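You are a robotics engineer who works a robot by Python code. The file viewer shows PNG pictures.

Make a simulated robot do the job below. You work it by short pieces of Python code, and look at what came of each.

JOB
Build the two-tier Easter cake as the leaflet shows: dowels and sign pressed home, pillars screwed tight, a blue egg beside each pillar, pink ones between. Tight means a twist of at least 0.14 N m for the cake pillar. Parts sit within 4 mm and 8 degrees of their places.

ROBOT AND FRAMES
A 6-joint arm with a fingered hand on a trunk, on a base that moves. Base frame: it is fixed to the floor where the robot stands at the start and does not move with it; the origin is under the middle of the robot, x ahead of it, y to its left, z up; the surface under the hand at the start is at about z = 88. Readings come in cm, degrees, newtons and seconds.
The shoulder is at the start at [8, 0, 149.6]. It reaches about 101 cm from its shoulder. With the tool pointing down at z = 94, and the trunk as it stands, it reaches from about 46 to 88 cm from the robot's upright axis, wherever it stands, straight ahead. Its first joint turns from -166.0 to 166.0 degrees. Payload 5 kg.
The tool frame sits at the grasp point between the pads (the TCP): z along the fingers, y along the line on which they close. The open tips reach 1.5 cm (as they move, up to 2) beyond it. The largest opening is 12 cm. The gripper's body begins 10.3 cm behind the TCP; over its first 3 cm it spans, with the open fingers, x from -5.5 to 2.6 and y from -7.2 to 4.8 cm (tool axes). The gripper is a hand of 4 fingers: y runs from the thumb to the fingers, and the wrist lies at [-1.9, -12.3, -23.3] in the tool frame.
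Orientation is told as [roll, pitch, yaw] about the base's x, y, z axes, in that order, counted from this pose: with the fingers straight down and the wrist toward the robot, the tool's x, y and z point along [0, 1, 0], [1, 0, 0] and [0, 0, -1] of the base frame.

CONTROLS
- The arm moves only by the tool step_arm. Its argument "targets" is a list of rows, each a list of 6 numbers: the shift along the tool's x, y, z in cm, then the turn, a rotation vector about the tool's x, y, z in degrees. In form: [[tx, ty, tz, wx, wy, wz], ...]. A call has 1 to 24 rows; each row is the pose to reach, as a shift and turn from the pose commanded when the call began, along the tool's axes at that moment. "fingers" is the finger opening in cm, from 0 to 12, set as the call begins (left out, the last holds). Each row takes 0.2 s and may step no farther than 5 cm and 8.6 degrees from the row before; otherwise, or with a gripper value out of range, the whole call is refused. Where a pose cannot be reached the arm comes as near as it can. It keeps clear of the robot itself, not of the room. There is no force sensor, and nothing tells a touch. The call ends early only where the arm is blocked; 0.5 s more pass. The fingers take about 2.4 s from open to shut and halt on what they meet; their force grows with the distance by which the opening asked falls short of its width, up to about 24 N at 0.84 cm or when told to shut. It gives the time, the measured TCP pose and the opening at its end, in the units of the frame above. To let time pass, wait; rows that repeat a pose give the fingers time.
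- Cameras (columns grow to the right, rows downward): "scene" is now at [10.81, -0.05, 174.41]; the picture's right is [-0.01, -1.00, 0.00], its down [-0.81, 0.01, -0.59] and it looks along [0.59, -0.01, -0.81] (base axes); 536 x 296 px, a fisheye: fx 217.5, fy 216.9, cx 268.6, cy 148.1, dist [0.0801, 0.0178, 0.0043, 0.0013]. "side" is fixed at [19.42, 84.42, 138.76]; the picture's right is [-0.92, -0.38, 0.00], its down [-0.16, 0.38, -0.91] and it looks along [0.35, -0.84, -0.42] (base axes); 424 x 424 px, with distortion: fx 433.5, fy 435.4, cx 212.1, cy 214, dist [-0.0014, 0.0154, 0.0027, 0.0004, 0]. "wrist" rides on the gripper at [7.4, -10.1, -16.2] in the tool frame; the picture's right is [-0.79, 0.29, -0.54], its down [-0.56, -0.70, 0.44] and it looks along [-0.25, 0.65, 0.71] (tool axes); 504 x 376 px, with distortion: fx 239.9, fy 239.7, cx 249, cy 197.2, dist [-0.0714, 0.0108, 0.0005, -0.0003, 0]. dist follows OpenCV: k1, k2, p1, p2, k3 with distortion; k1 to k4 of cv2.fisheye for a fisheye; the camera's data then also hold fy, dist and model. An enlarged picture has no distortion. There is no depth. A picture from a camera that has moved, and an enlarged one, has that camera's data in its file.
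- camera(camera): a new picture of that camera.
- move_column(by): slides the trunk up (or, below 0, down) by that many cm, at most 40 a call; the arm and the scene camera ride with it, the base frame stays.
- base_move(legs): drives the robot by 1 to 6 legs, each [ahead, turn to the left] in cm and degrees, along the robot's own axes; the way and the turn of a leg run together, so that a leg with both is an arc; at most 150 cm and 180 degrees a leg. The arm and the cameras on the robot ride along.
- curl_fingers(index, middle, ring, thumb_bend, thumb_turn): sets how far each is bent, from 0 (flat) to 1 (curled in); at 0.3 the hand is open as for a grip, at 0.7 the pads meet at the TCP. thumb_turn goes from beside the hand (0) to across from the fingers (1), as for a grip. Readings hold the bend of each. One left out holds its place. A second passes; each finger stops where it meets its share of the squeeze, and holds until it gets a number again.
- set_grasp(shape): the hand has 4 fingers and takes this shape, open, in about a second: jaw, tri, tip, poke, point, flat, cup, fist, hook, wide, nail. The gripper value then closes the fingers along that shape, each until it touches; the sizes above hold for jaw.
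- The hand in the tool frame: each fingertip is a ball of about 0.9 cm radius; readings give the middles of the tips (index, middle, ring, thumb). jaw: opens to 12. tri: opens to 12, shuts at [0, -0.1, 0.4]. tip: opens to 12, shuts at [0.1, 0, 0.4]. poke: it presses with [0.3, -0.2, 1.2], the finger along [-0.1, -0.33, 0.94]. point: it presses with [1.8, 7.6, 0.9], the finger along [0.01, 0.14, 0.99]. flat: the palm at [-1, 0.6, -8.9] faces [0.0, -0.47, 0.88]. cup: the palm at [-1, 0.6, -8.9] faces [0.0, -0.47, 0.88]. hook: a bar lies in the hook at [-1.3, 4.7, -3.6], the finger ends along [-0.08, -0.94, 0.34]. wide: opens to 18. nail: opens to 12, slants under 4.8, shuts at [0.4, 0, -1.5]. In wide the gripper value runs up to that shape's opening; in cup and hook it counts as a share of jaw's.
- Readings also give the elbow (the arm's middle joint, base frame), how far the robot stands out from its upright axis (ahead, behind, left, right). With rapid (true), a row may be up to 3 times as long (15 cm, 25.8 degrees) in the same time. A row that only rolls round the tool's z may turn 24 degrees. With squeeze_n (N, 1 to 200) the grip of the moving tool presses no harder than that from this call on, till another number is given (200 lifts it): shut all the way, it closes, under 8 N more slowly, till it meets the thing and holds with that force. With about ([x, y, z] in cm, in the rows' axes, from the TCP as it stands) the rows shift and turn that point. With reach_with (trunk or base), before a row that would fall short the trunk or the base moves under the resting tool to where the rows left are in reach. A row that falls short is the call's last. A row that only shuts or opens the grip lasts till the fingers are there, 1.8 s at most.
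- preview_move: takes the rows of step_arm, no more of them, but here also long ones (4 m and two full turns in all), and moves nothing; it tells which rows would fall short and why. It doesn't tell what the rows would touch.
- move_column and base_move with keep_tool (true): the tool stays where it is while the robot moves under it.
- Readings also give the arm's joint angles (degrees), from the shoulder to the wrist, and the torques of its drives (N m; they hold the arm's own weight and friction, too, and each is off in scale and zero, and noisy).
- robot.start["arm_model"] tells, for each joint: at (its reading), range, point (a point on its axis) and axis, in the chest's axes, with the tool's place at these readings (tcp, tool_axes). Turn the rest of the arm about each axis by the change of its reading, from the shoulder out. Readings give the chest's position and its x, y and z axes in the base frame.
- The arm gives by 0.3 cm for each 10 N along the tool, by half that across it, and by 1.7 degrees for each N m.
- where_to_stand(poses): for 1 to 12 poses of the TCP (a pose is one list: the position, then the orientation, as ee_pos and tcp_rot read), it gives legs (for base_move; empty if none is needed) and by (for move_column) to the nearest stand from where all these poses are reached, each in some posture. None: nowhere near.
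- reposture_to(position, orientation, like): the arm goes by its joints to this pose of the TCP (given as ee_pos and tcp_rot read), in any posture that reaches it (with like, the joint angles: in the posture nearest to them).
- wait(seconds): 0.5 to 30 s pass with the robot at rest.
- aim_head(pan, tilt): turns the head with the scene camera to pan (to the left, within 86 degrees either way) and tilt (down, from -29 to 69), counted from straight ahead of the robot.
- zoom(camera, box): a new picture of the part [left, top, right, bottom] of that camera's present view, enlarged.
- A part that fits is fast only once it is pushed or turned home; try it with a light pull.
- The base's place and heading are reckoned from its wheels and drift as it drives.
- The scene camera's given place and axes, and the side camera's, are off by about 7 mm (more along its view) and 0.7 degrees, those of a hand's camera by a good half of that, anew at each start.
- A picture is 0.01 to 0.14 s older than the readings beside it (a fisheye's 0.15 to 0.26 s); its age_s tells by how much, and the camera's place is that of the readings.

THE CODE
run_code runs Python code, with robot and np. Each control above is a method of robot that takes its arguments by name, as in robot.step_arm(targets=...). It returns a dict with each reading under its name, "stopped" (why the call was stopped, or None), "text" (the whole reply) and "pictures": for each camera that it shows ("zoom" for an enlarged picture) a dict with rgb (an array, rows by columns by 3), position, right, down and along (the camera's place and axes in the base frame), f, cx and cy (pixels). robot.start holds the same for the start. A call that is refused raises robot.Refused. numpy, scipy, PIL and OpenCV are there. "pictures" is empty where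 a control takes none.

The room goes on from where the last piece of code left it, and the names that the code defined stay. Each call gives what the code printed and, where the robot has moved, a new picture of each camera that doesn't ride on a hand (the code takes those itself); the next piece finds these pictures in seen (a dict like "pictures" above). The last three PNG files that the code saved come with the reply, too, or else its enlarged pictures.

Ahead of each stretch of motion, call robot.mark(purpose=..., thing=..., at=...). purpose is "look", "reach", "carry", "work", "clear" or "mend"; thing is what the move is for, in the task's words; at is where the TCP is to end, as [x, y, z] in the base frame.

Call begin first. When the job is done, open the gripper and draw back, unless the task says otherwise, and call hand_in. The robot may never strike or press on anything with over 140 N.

Request:
begin()

```text
The code runs in /workdir/runs/start0.
clock: 0.0
ee_pos: [62.23, 35.21, 117.45]
tcp_rot: [0.0, 0.0, 0.0]
gripper_width: 11.96
shape: jaw
bend: [0.3, 0.3, 0.3, 0.3, 0.97]
fingertips: [[0.77, 6.79, 0.44], [-1.43, 6.95, 0.4], [-3.56, 6.94, -0.04], [0.03, -6.89, 0.2]]
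joint angles: [-38.4, 36.1, 0.0, 100.0, -22.7, -104.4, 26.4]
joint torques: [0.02, 26.01, 0.42, 8.59, -0.54, 1.25, -0.12]
elbow: [29.39, 16.87, 119.16]
trunk travel left (down, up): [-77.5, 6.5]
robot x, y, heading: [0.2, 0.44, 0.1]
stands out: [71.4, 29.6, 44.3, 33.8]
chest position: [0.11, -0.07, 149.69]
chest axes: [[1.0, 0.0, -0.0001], [0.0, 1.0, -0.0001], [0.0001, 0.0001, 1.0]]
head pan, tilt: [-0.6, 53.9]
at 0 s; pictures: scene, side
```

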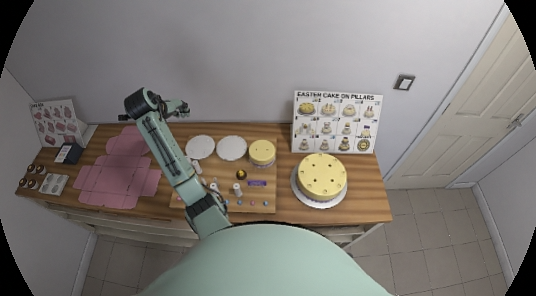

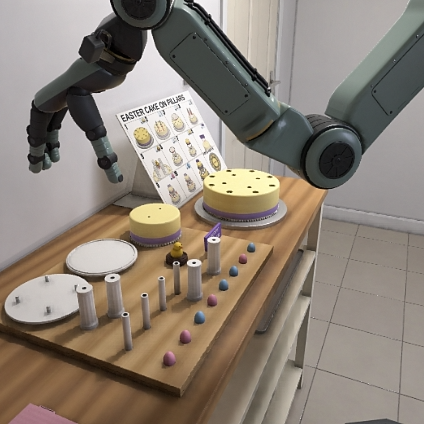

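```python
from PIL import Image
import os
def sv(p,name,scale=1):
    im=Image.fromarray(p['rgb'] if isinstance(p,dict) else p)
    if scale!=1: im=im.resize((int(im.width*scale),int(im.height*scale)),Image.LANCZOS)
    im.save(name)
print(robot.start.keys())
print(robot.start['arm_model'])
for k,p in robot.start['pictures'].items():
    print(k,{a:b for a,b in p.items() if a!='rgb'})
z=robot.zoom(camera='scene',box=[285,85,390,160])
p=z['pictures']['zoom']; print(p['rgb'].shape,{a:b for a,b in p.items() if a!='rgb'}); sv(p,'leaf.png',2)
z=robot.zoom(camera='scene',box=[170,125,290,220]); sv(z['pictures']['zoom'],'tray.png',2)
z=robot.zoom(camera='scene',box=[285,145,355,215]); sv(z['pictures']['zoom'],'cake.png',2)
```

```text
dict_keys(['stopped', 'text', 'clock', 'ee_pos', 'tcp_rot', 'gripper_width', 'shape', 'bend', 'fingertips', 'joint angles', 'joint torques', 'elbow', 'trunk travel left (down, up)', 'robot x, y, heading', 'stands out', 'chest position', 'chest axes', 'head pan, tilt', 'pictures', 'arm_model'])
{'at': [-38.38, 36.12, 0.0, 99.99, -22.66, -104.4, 26.4], 'range': [[-164.0, 164.0], [-66.0, 124.0], [0.0, 0.0], [2.0, 147.0], [-164.0, 164.0], [-115.0, 115.0], [-172.0, 172.0]], 'point': [[7.98, -0.02, 10.51], [7.99, -0.02, 0.01], [13.63, 4.45, -9.86], [29.25, 16.83, -30.59], [37.35, 23.24, -25.43], [49.91, 33.19, -8.77], [54.12, 33.19, -14.36]], 'axis': [[0.0001, 0.0001, -1.0], [0.6209, -0.7839, 0.0], [0.0, 0.0, 0.0], [0.6209, -0.7839, 0.0], [0.5433, 0.4303, 0.7209], [0.3554, -0.8958, 0.267], [0.6016, 0.0006, -0.7988]], 'slides': [False, False, False, False, False, False, False], 'tcp': [62.19, 35.15, -32.07], 'tool_axes': [[-0.0002, 1.0, 0.0006], [1.0, 0.0002, -0.0002], [-0.0002, 0.0006, -1.0]]}
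scene {'position': array([ 1.0810e+01, -5.0000e-02,  1.7441e+02]), 'right': array([-1.000e-02, -9.999e-01,  1.000e-04]), 'down': array([-0.8085,  0.008 , -0.5885]), 'along': array([ 0.5884, -0.006 , -0.8085]), 'f': 217.5, 'cx': 268.6, 'cy': 148.1, 'fy': 216.9, 'dist': array([0.0801, 0.0178, 0.0043, 0.0013]), 'model': 'fisheye', 'age_s': 0.182}
wrist {'position': array([ 52.07,  42.57, 133.6 ]), 'right': array([ 0.2901, -0.7898,  0.5404]), 'down': array([-0.6994, -0.5604, -0.4435]), 'along': array([ 0.6532, -0.2493, -0.715 ]), 'f': 239.9, 'cx': 249.0, 'cy': 197.2, 'fy': 239.7, 'dist': array([-0.0714,  0.0108,  0.0005, -0.0003,  0.    ]), 'model': 'radial', 'age_s': 0.029}
side {'position': array([ 19.42,  84.42, 138.76]), 'right': array([-0.9232, -0.3843,  0.    ]), 'down': array([-0.16  ,  0.3844, -0.9092]), 'along': array([ 0.3494, -0.8394, -0.4163]), 'f': 433.5, 'cx': 212.1, 'cy': 214.0, 'fy': 435.4, 'dist': array([-0.0014,  0.0154,  0.0027,  0.0004,  0.    ]), 'model': 'radial', 'age_s': 0.1}
(536, 536, 3) {'position': array([ 1.0810e+01, -5.0000e-02,  1.7441e+02]), 'right': array([-1.000e-02, -9.999e-01,  1.000e-04]), 'down': array([-0.8085,  0.008 , -0.5885]), 'along': array([ 0.5884, -0.006 , -0.8085]), 'f': 985.2, 'cx': -74.4, 'cy': 397.5, 'age_s': 0.182}
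at 0 s; pictures: leaf.png, tray.png, cake.png
```

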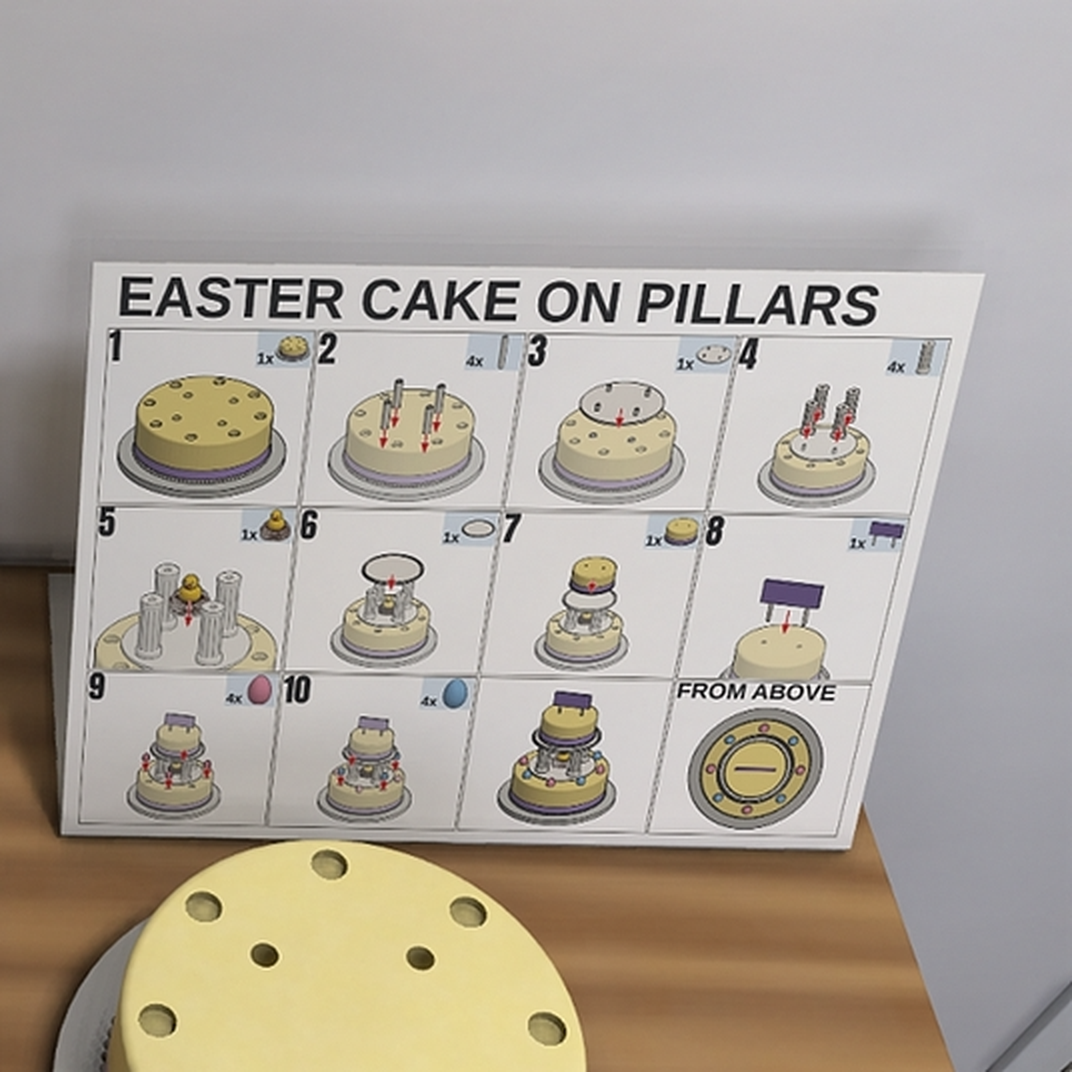

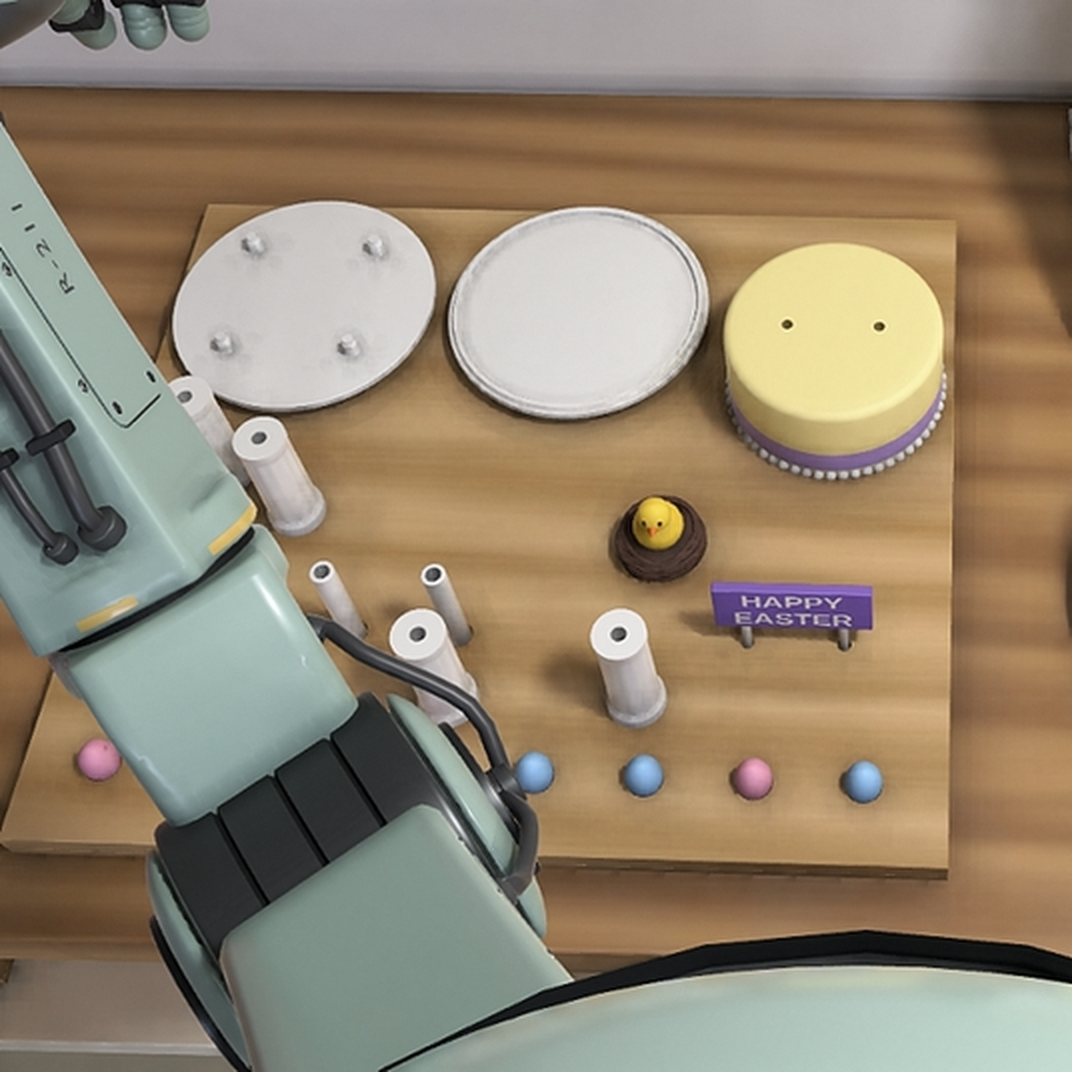

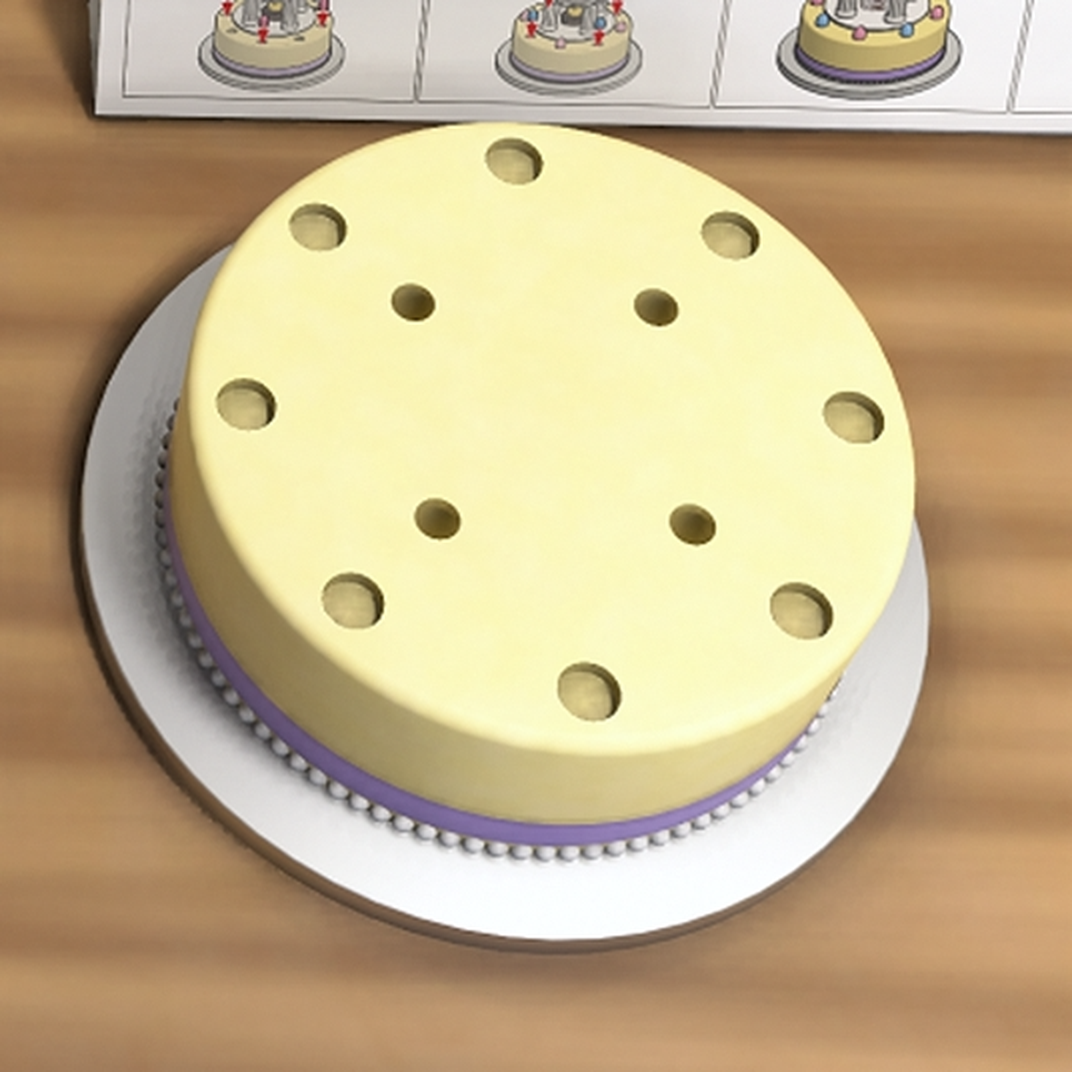

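```python
def zm(cam,box):
    return robot.zoom(camera=cam,box=box)['pictures']['zoom']
sv(zm('scene',[293,97,340,135]),'l1.png',2)
sv(zm('scene',[335,97,382,135]),'l2.png',2)
sv(zm('scene',[330,115,380,160]),'l3.png',2)
```

```text
at 0 s; pictures: l1.png, l2.png, l3.png
```

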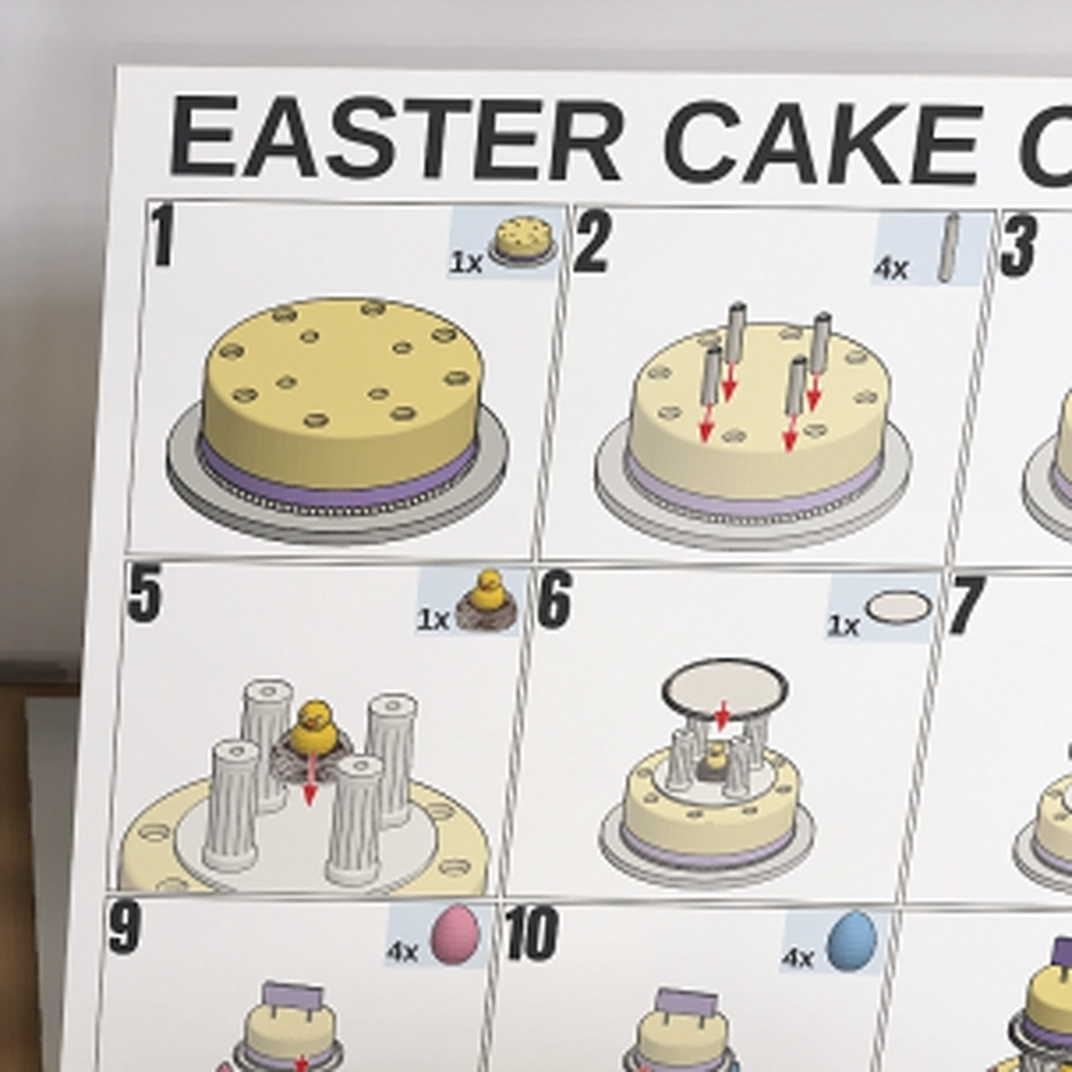

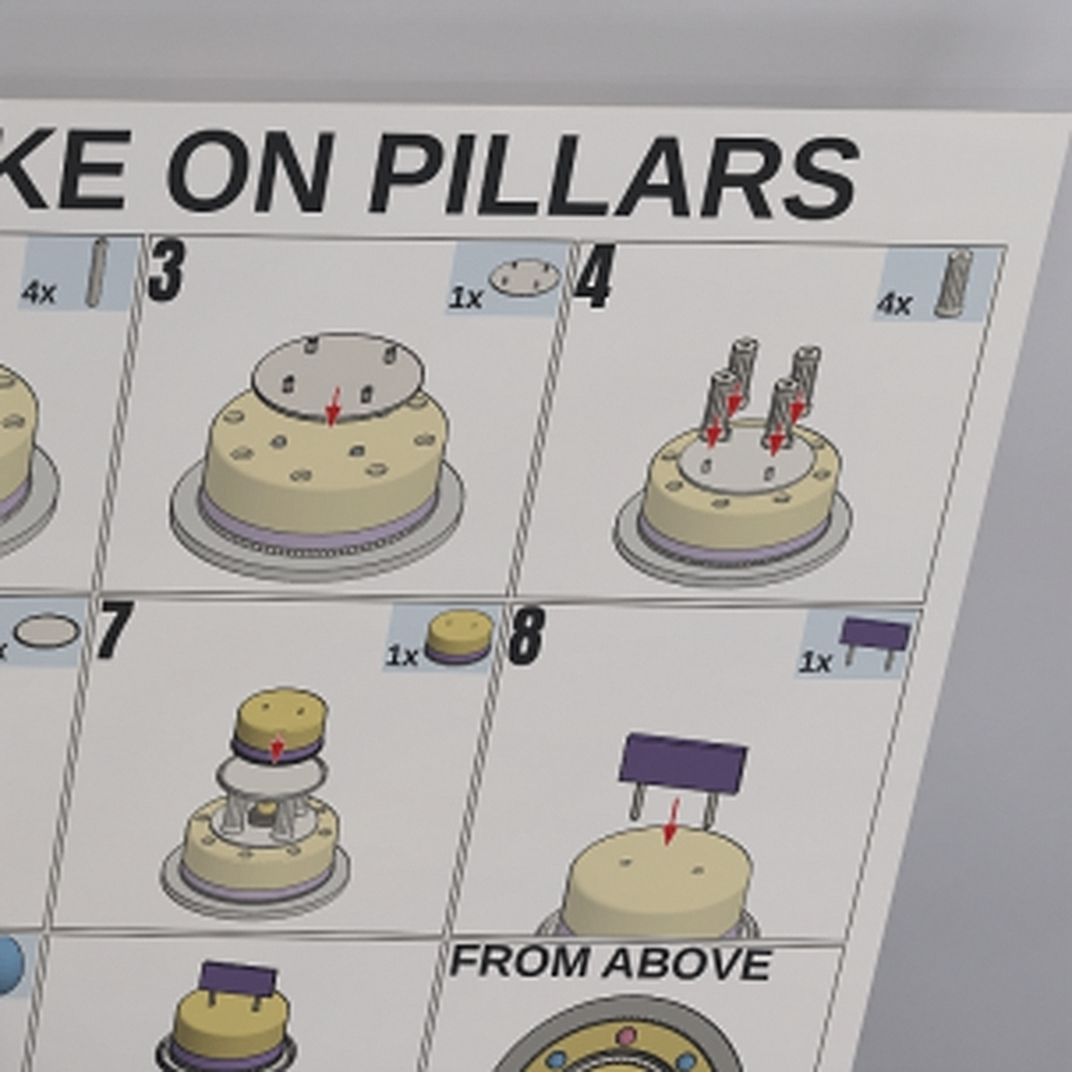

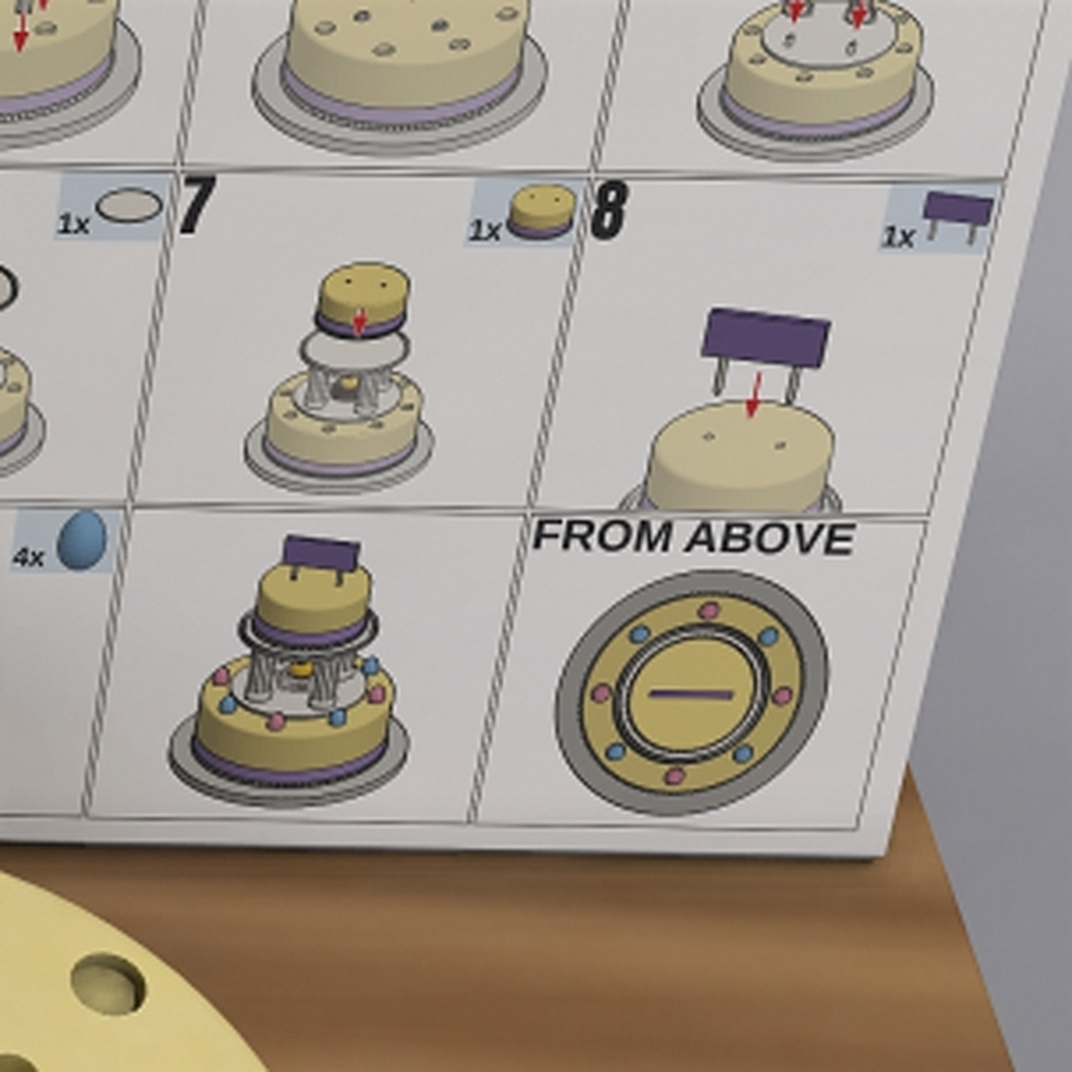

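```python
sv(zm('side',[0,220,180,400]),'s1.png',2.4)
sv(zm('side',[115,150,295,330]),'s2.png',2.4)
w=robot.camera(camera='wrist')['pictures']['wrist']; sv(w,'w.png',2)
```

```text
at 0 s; pictures: s1.png, s2.png, w.png
```

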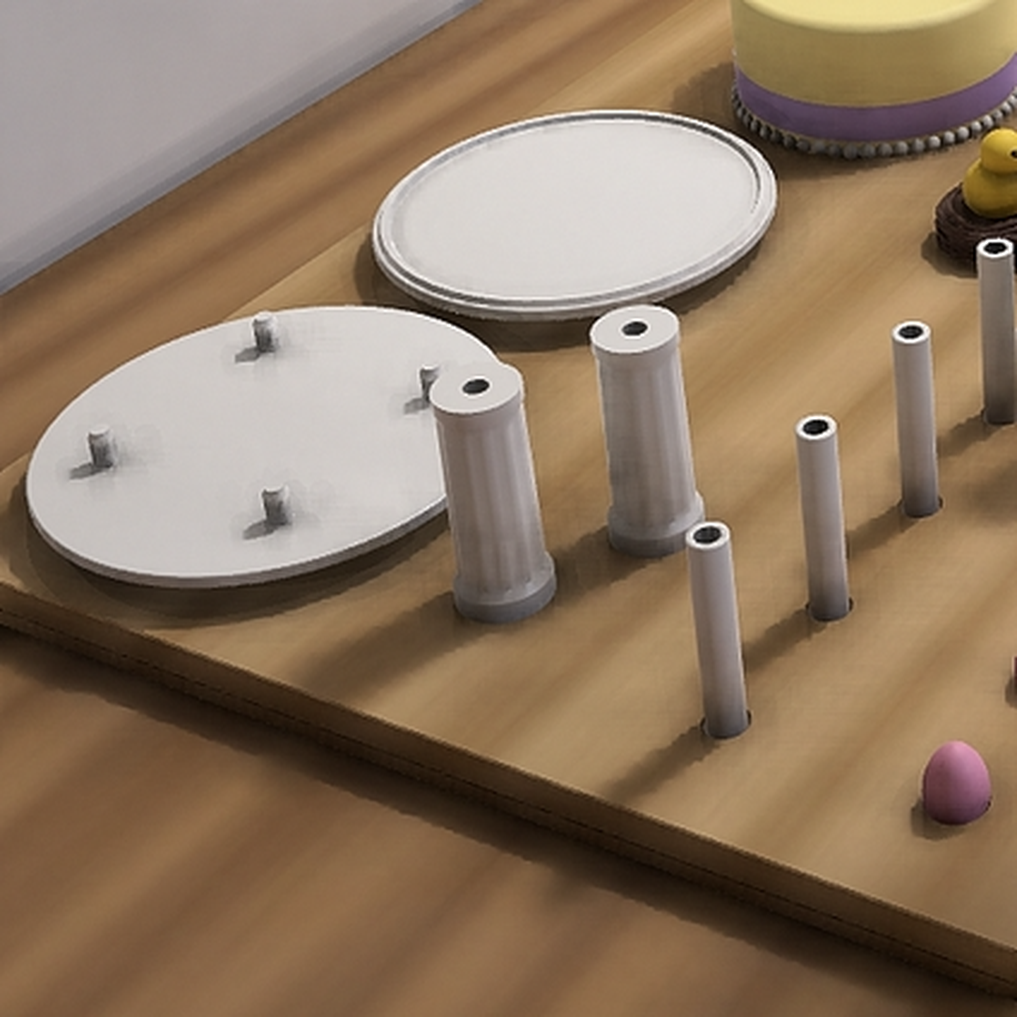

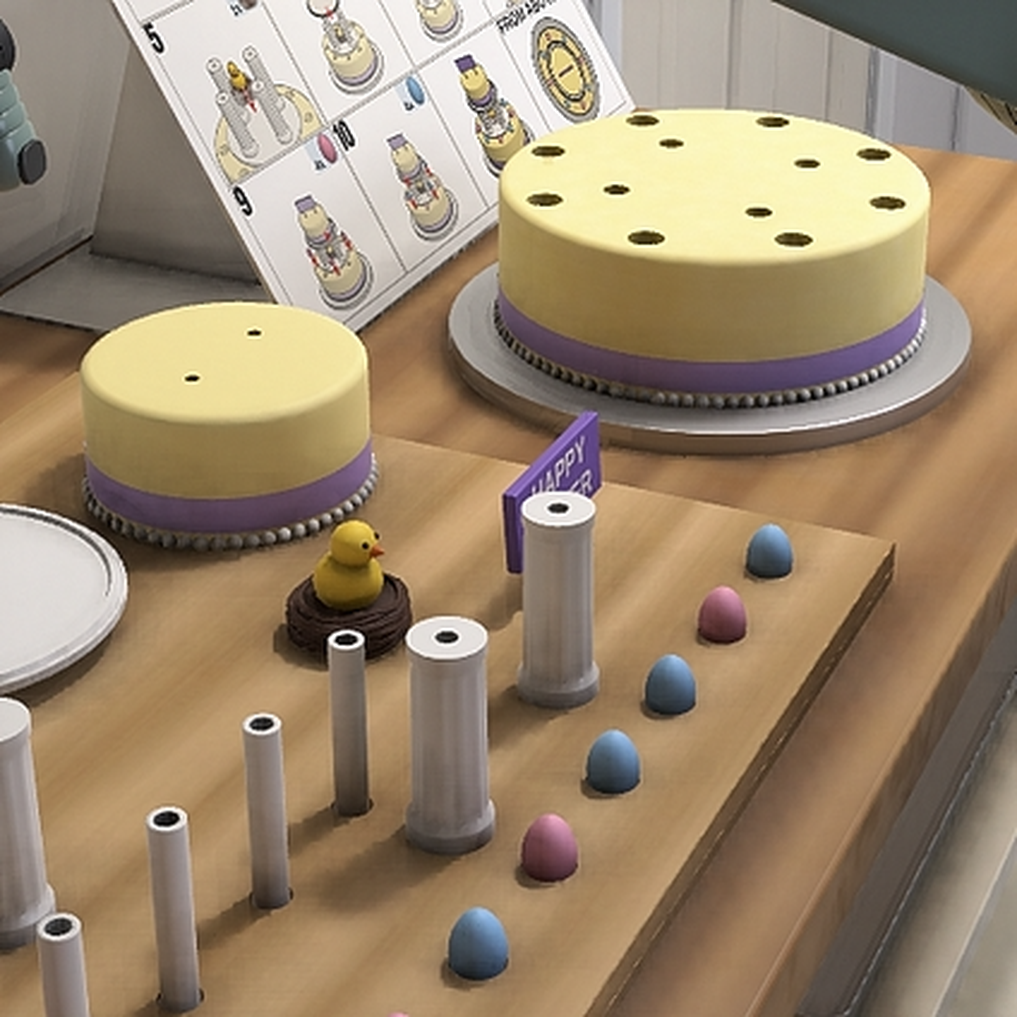

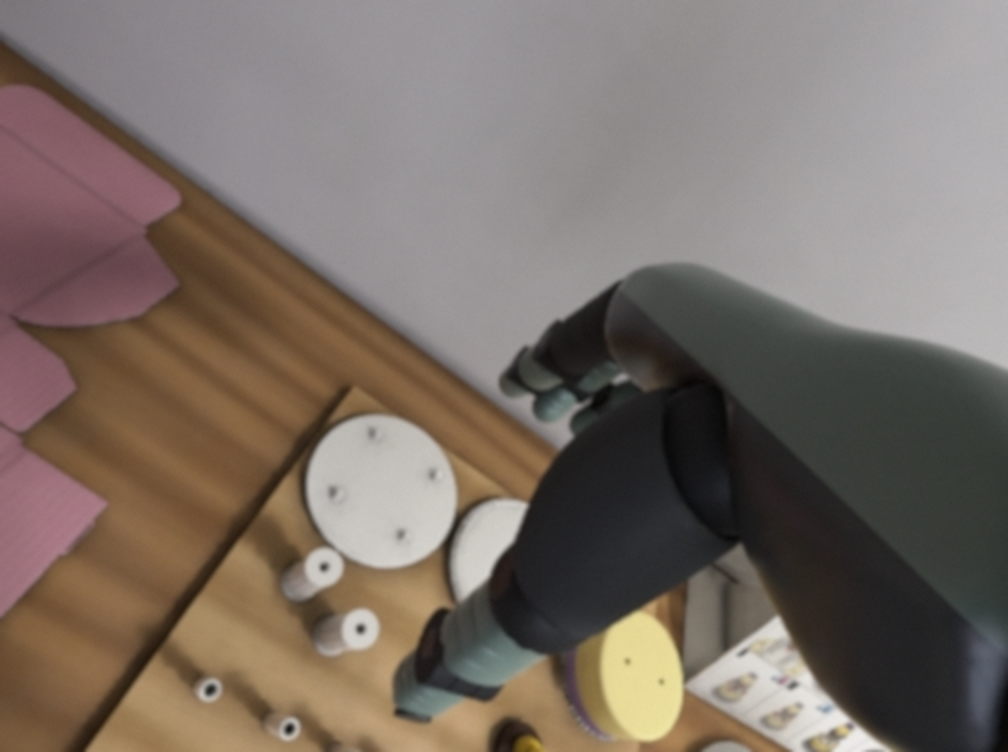

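```python
import cv2
from scipy.spatial.transform import Rotation as Rot
from scipy.optimize import least_squares
np.set_printoptions(precision=2,suppress=True,linewidth=150)
P={}
def Z(name,cam,box,scale=2):
    p=zm(cam,box); P[name]=p; sv(p,name+'.png',scale); return p
def ray(p,u,v):
    d=p['along']+p['right']*(u-p['cx'])/p['f']+p['down']*(v-p['cy'])/p.get('fy',p['f'])
    return np.array(p['position'],float),d/np.linalg.norm(d)
def onz(p,u,v,z):
    o,d=ray(p,u,v); return o+d*(z-o[2])/d[2]
def proj(p,X):
    X=np.asarray(X,float)-p['position']
    zz=X@p['along']
    return np.stack([p['cx']+p['f']*(X@p['right'])/zz,p['cy']+p.get('fy',p['f'])*(X@p['down'])/zz],-1)
def tri(rays):
    A=np.zeros((3,3));b=np.zeros(3)
    for o,d in rays:
        M=np.eye(3)-np.outer(d,d);A+=M;b+=M@o
    X=np.linalg.solve(A,b)
    return X,[np.linalg.norm(np.cross(X-o,d)) for o,d in rays]
p=Z('w0','wrist',[70,190,260,376]); print(p['rgb'].shape,p['f'],p['cx'],p['cy'])
p=Z('w1','wrist',[230,250,400,376]); print(p['rgb'].shape,p['f'],p['cx'],p['cy'])
p=Z('sd0','side',[0,260,85,345]); print(p['rgb'].shape,p['f'],p['cx'],p['cy'])
```

```text
(376, 504, 3) 450.6 422.3 14.1
(376, 504, 3) 653.9 58.7 -144.8
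(424, 424, 3) 2161.2 1056.8 -225.7
at 0 s; pictures: w0.png, w1.png, sd0.png
```

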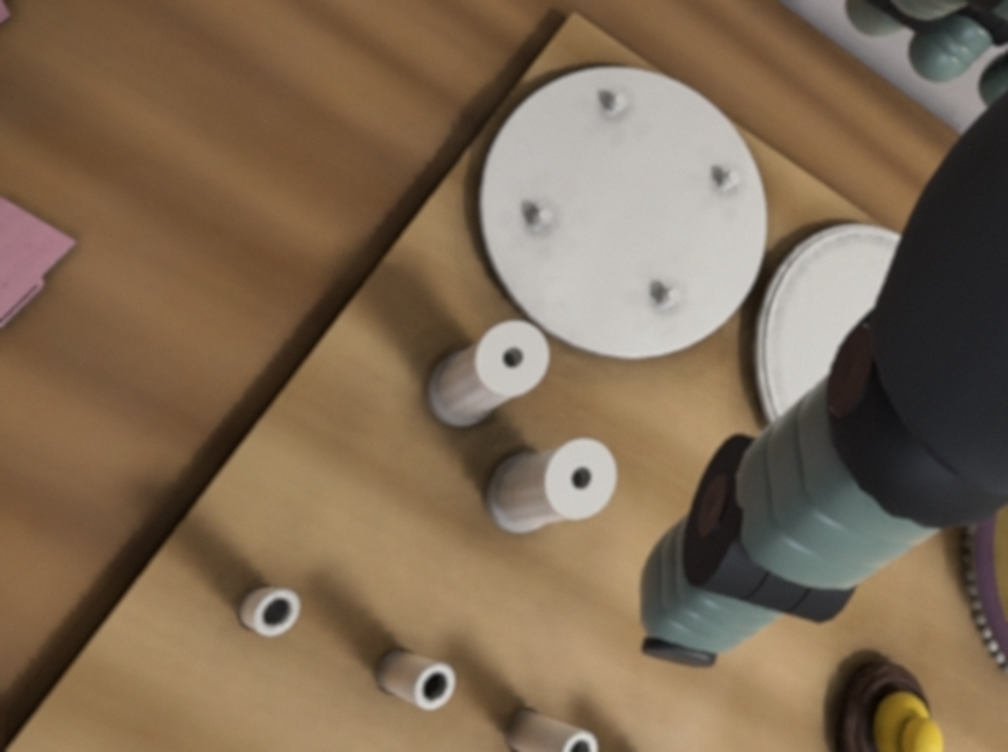

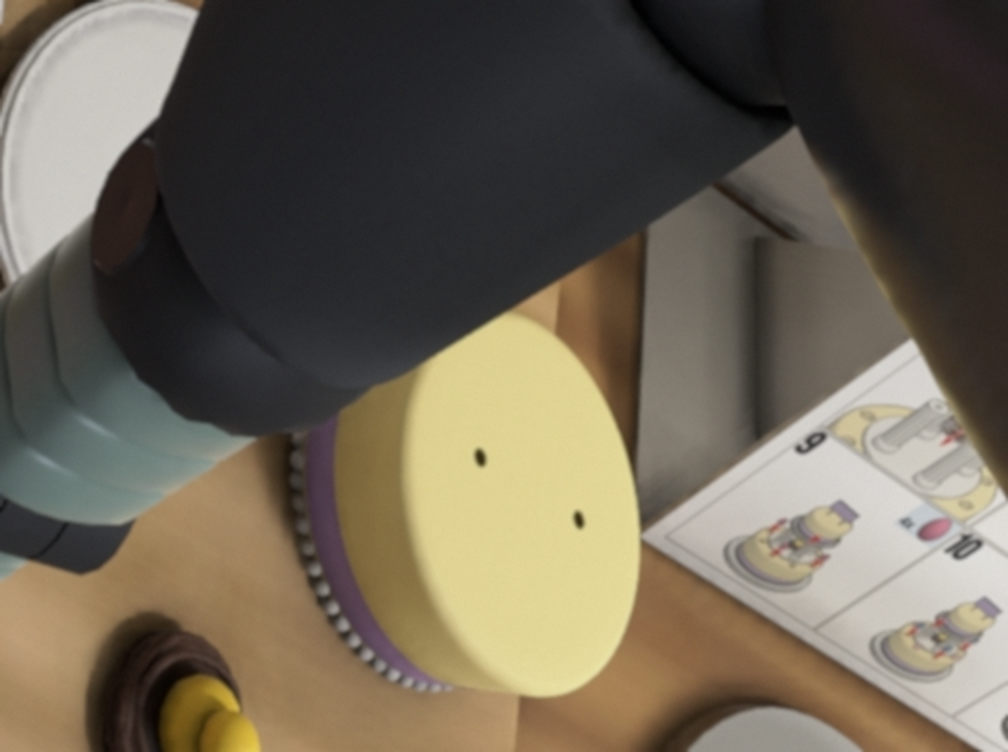

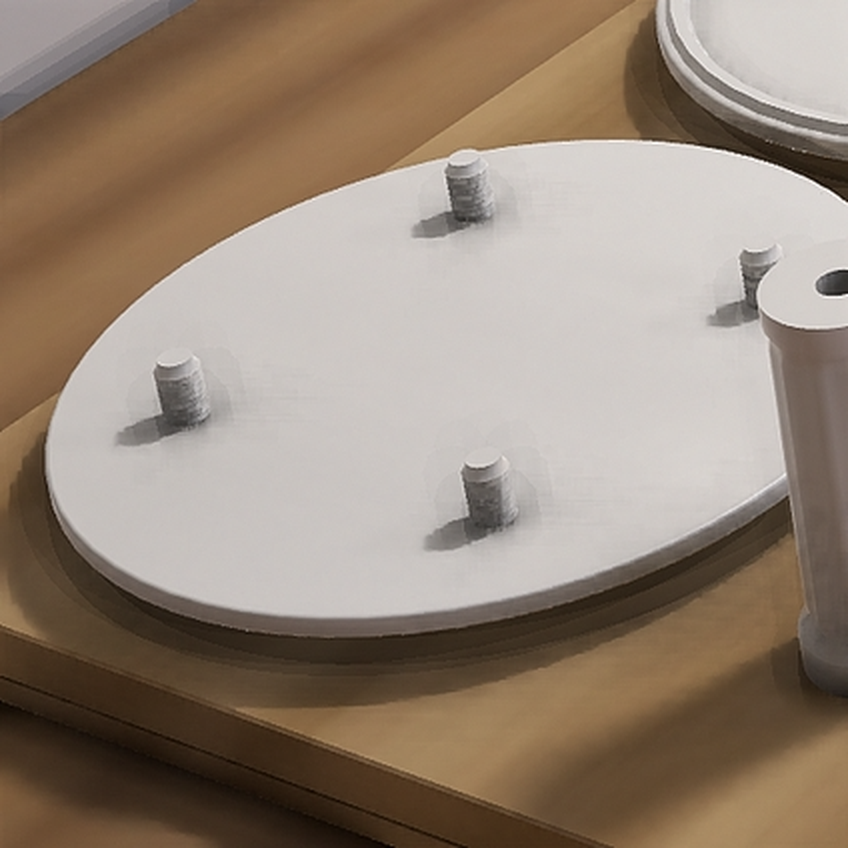

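```python
Z('tray','scene',[170,125,290,220]); Z('cake','scene',[285,145,355,215]); Z('s1','side',[0,220,180,400],2.4); Z('s2','side',[115,150,295,330],2.4)
for n in ['tray','cake','s1','s2']: os.remove(n+'.png')
def r2(n,u,v,s=2): return ray(P[n],(u+.5)/s-.5,(v+.5)/s-.5)
obs={
'D1':[('s1',709,535,2.4),('w0',275,611,2)],
'D2':[('s1',816,427,2.4),('w0',434,686,2)],
'D3':[('s1',911,331,2.4),('tray',322,572,2)],
'D4':[('s1',995,247,2.4),('tray',433,574,2)],
'P1':[('s1',476,386,2.4),('tray',186,396,2),('w0',513,357,2)],
'P2':[('s1',634,329,2.4),('tray',259,438,2),('w0',581,478,2)],
'P3':[('s2',447,637,2.4),('tray',417,634,2)],
'P4':[('s2',558,508,2.4),('tray',618,633,2)],
'h1':[('s2',192,378,2.4),('tray',787,324,2),('w1',480,457,2)],
'h2':[('s2',254,332,2.4),('tray',879,326,2),('w1',579,520,2)],
'H_fl':[('s2',617,189,2.4),('cake',413,302,2)],
'H_fr':[('s2',671,143,2.4),('cake',656,307,2)],
'H_nl':[('s2',759,212,2.4),('cake',437,519,2)],
'H_nr':[('s2',807,163,2.4),('cake',692,524,2)],
'S_fl':[('sd0',177,357,2),('tray',253,239,2),('w0',620,100,2)],
'S_fr':[('sd0',464,157,2),('tray',374,240,2),('w0',733,176,2)],
'S_nl':[('sd0',485,459,2),('tray',219,338,2),('w0',545,215,2)],
'S_nr':[('sd0',759,247,2),('tray',347,341,2),('w0',672,295,2)],
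}
X0={}
for k,o in obs.items():
    X,e=tri([r2(*a) for a in o]); X0[k]=X; print(k,X,np.round(e,2))
```

```text
D1 [52.55 39.53 97.12] [0.01 0.01]
D2 [52.38 34.14 97.19] [0.01 0.01]
D3 [52.88 27.17 96.  ] [0.28 0.28]
D4 [52.67 21.72 96.1 ] [0.29 0.29]
P1 [62.49 36.3  96.74] [0.55 0.64 0.8 ]
P2 [59.87 31.92 96.8 ] [0.56 0.56 0.73]
P3 [48.93 21.74 97.1 ] [0.24 0.24]
P4 [48.86 12.3  97.24] [0.27 0.27]
h1 [68.03  5.15 95.4 ] [0.73 0.43 0.51]
h2 [67.81  0.17 95.48] [0.76 0.44 0.5 ]
H_fl [ 58.63 -19.51  96.9 ] [0.57 0.57]
H_fr [ 58.42 -26.65  96.93] [0.61 0.61]
H_nl [ 51.39 -19.23  96.94] [0.5 0.5]
H_nr [ 51.18 -26.36  97.02] [0.55 0.55]
S_fl [77.32 37.24 91.57] [0.72 0.75 0.78]
S_fr [77.08 29.97 91.64] [0.74 0.64 0.69]
S_nl [69.87 37.57 91.77] [0.6  0.63 0.73]
S_nr [69.66 30.29 91.72] [0.67 0.58 0.7 ]
at 0 s; pictures: 015_zoom.png, 016_zoom.png, 017_zoom.png
```

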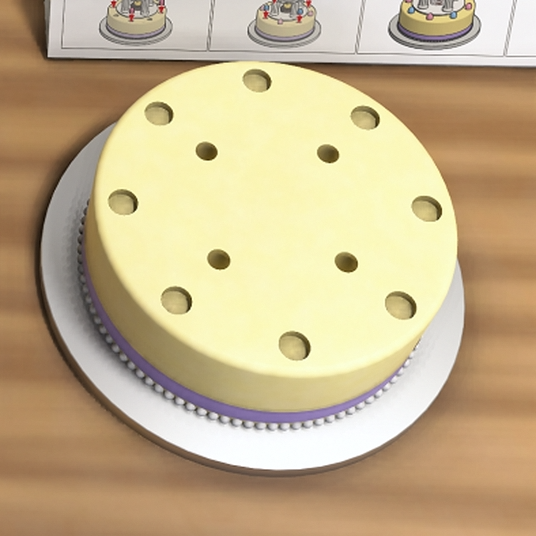

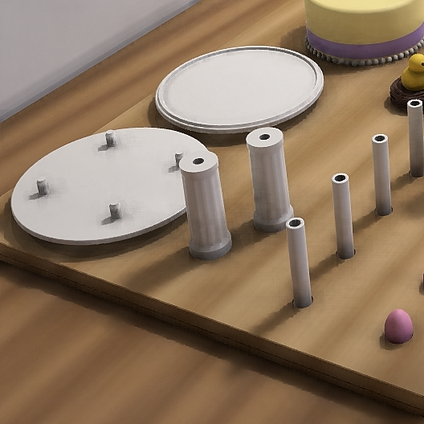

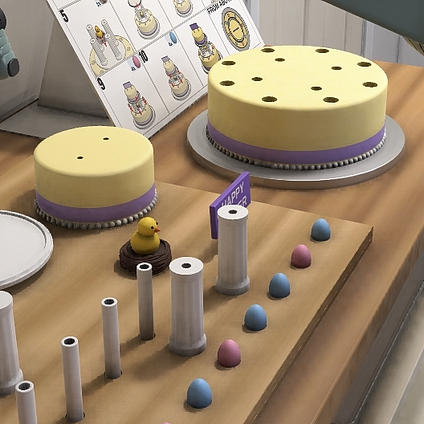

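```python
am=robot.start['arm_model']
AX=np.array(am['axis']);PT=np.array(am['point']);Q0=np.array(am['at']);RG=np.array(am['range'])
R0=np.array([[0,1,0],[1,0,0],[0,0,-1.]]).T
TA=np.array(am['tool_axes']).T
J=[0,1,3,4,5,6]
def fk(q,chest=np.array([0.11,-0.07,149.69]),full=False):
    R=np.eye(3);t=np.zeros(3);pts={}
    for j in J:
        pts[j]=R@PT[j]+t+chest
        a=AX[j]/np.linalg.norm(AX[j])
        Rj=Rot.from_rotvec(a*np.radians(q[j]-Q0[j])).as_matrix()
        tj=PT[j]-Rj@PT[j]
        t=R@tj+t;R=R@Rj
    p=R@np.array(am['tcp'])+t+chest
    return (p,R@TA,pts) if full else (p,R@TA)
def RR(rpy): return Rot.from_euler('xyz',rpy,degrees=True).as_matrix()@R0
def rpy(R): return Rot.from_matrix(R@R0.T).as_euler('xyz',degrees=True)
def ik(p,R,q0,chest=np.array([0.11,-0.07,149.69])):
    def f(x):
        q=np.zeros(7);q[J]=x
        pp,Rr=fk(q,chest)
        return np.r_[pp-p,Rot.from_matrix(Rr@R.T).as_rotvec()*30]
    x0=np.clip(np.array(q0)[J],RG[J,0]+1e-3,RG[J,1]-1e-3)
    s=least_squares(f,x0,bounds=(RG[J,0],RG[J,1]),xtol=1e-6,ftol=1e-6)
    q=np.zeros(7);q[J]=s.x
    return q,np.linalg.norm(s.fun)
print(fk(Q0,full=True))
for name,p in [('D1',[52.5,39.5,95]),('D4',[52.5,22,95]),('cake',[55,-23,101]),('egg',[43,0,91.5])]:
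    for sgn in (1,-1):
        q=Q0.copy()
        q,e=ik(np.array(p),RR([0,0,0]),q)
        for yaw in range(0,181,20):
            q,e=ik(np.array(p),RR([0,0,sgn*yaw]),q)
            print(name,sgn*yaw,q[J].round(0),round(e,2),fk(q,full=True)[2][3].round(0))
            if e>1: break
Z('a','side',[10,0,210,200]); Z('b','scene',[110,75,230,195])
```

```text
(array([ 62.3 ,  35.08, 117.62]), array([[-0.,  1., -0.],
       [ 1.,  0.,  0.],
       [ 0., -0., -1.]]), {0: array([  8.09,  -0.09, 160.2 ]), 1: array([  8.1 ,  -0.09, 149.7 ]), 3: array([ 29.36,  16.76, 119.1 ]), 4: array([ 37.46,  23.17, 124.26]), 5: array([ 50.02,  33.12, 140.92]), 6: array([ 54.23,  33.12, 135.33])})
D1 0 [-50.  17.  90. -28. -82.  47.] 0.0 [ 18.  12. 112.]
D1 20 [-45.  15.  94. -15. -75.  25.] 0.0 [ 18.  10. 111.]
D1 40 [-40.  14.  94.   0. -72.  -0.] 0.0 [ 19.   9. 111.]
D1 60 [-35.  16.  91.  15. -74. -25.] 0.0 [ 21.   9. 112.]
D1 80 [-32.  21.  85.  27. -80. -47.] 0.0 [ 23.   9. 113.]
D1 100 [-30.  27.  75.  34. -88. -67.] 0.0 [ 27.  11. 115.]
D1 120 [-30.  34.  63.  37. -96. -86.] 0.0 [ 31.  13. 118.]
D1 140 [ -31.   42.   47.   35. -101. -105.] 0.0 [ 34.  16. 122.]
D1 160 [ -33.   54.   24.   29. -101. -127.] 0.0 [ 38.  19. 129.]
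D1 180 [ -36.   60.   12.   21. -101. -145.] 1.4 [ 38.  22. 133.]
D1 0 [-50.  17.  90. -28. -82.  47.] 0.0 [ 18.  12. 112.]
D1 -20 [-53.  22.  82. -35. -91.  67.] 0.0 [ 20.  15. 113.]
D1 -40 [ -54.   29.   72.  -38. -101.   87.] 0.0 [ 22.  18. 116.]
D1 -60 [ -53.   36.   59.  -36. -108.  106.] 0.0 [ 24.  22. 119.]
D1 -80 [ -52.   45.   43.  -29. -111.  127.] 0.0 [ 28.  25. 124.]
D1 -100 [ -49.   60.   12.  -18. -104.  150.] 0.21 [ 32.  28. 133.]
D1 -120 [ -46.   61.   12.   -9. -106.  166.] 1.74 [ 34.  27. 133.]
D4 0 [-32.   2. 111. -19. -80.  30.] 0.0 [ 12.   3. 109.]
D4 20 [-26.   1. 112.  -3. -75.   5.] 0.0 [ 12.   2. 109.]
D4 40 [-19.   2. 110.  13. -77. -20.] 0.0 [ 13.   2. 109.]
D4 60 [-15.   6. 105.  25. -84. -42.] 0.0 [ 16.   2. 110.]
D4 80 [-12.  11.  98.  34. -93. -61.] 0.0 [ 20.   2. 111.]
D4 100 [ -12.   17.   90.   38. -102.  -78.] 0.0 [ 24.   3. 112.]
D4 120 [ -13.   23.   80.   38. -111.  -95.] 0.0 [ 27.   4. 114.]
D4 140 [ -16.   29.   69.   34. -115. -113.] 1.8 [ 31.   6. 116.]
D4 0 [-32.   2. 111. -19. -80.  30.] 0.0 [ 12.   3. 109.]
D4 -20 [-37.   5. 106. -30. -89.  52.] 0.0 [ 14.   4. 109.]
D4 -40 [ -40.   10.  100.  -37. -100.   70.] 0.0 [ 16.   7. 110.]
D4 -60 [ -41.   16.   92.  -39. -111.   88.] 0.0 [ 19.  10. 112.]
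D4 -80 [ -40.   21.   82.  -37. -115.  106.] 2.35 [ 22.  12. 113.]
cake 0 [ 36.  11. 110.  21. -89. -30.] 0.0 [ 17.  -7. 110.]
cake 20 [ 39.  15. 103.  31. -96. -49.] 0.0 [ 19.  -9. 111.]
cake 40 [  40.   21.   95.   38. -105.  -66.] 0.0 [ 22. -12. 113.]
cake 60 [  39.   27.   85.   40. -113.  -83.] 0.0 [ 25. -14. 115.]
cake 80 [  37.   33.   72.   38. -115. -102.] 3.07 [ 28. -15. 117.]
cake 0 [ 36.  11. 110.  21. -89. -30.] 0.0 [ 17.  -7. 110.]
cake -20 [ 31.   8. 114.   6. -85.  -9.] 0.0 [ 16.  -5. 110.]
cake -40 [ 24.   7. 115.  -9. -86.  13.] 0.0 [ 16.  -4. 110.]
cake -60 [ 19.   9. 112. -23. -91.  34.] 0.0 [ 18.  -3. 110.]
cake -80 [  15.   13.  107.  -34. -100.   53.] 0.0 [ 20.  -3. 111.]
cake -100 [  13.   18.   99.  -40. -110.   71.] 0.0 [ 24.  -4. 112.]
cake -120 [  13.   22.   90.  -41. -115.   89.] 2.23 [ 27.  -4. 114.]
egg 0 [  5. -21. 125.   3. -67.  -5.] 0.0 [ -3.   1. 110.]
egg 20 [ 14. -18. 123.  20. -74. -34.] 0.0 [ -1.   2. 110.]
egg 40 [ 19. -13. 119.  31. -86. -56.] 0.0 [  3.   2. 109.]
egg 60 [ 21.  -7. 114.  37. -98. -73.] 0.0 [  7.   0. 109.]
egg 80 [  20.   -1.  107.   39. -109.  -87.] 0.0 [ 11.  -1. 109.]
egg 100 [  16.    3.  101.   37. -115. -102.] 1.61 [ 14.  -2. 109.]
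egg 0 [  5. -21. 125.   3. -67.  -5.] 0.0 [ -3.   1. 110.]
egg -20 [ -6. -21. 125. -16. -71.  27.] 0.0 [ -3.  -1. 110.]
egg -40 [-15. -18. 123. -30. -83.  53.] 0.0 [ -0.  -2. 110.]
egg -60 [-20. -12. 118. -37. -97.  72.] 0.0 [  3.  -2. 109.]
egg -80 [ -21.   -6.  113.  -39. -110.   88.] 0.0 [  8.  -0. 109.]
egg -100 [ -18.   -3.  107.  -37. -115.  105.] 2.47 [ 10.   1. 109.]
at 0 s; pictures: a.png, b.png
```

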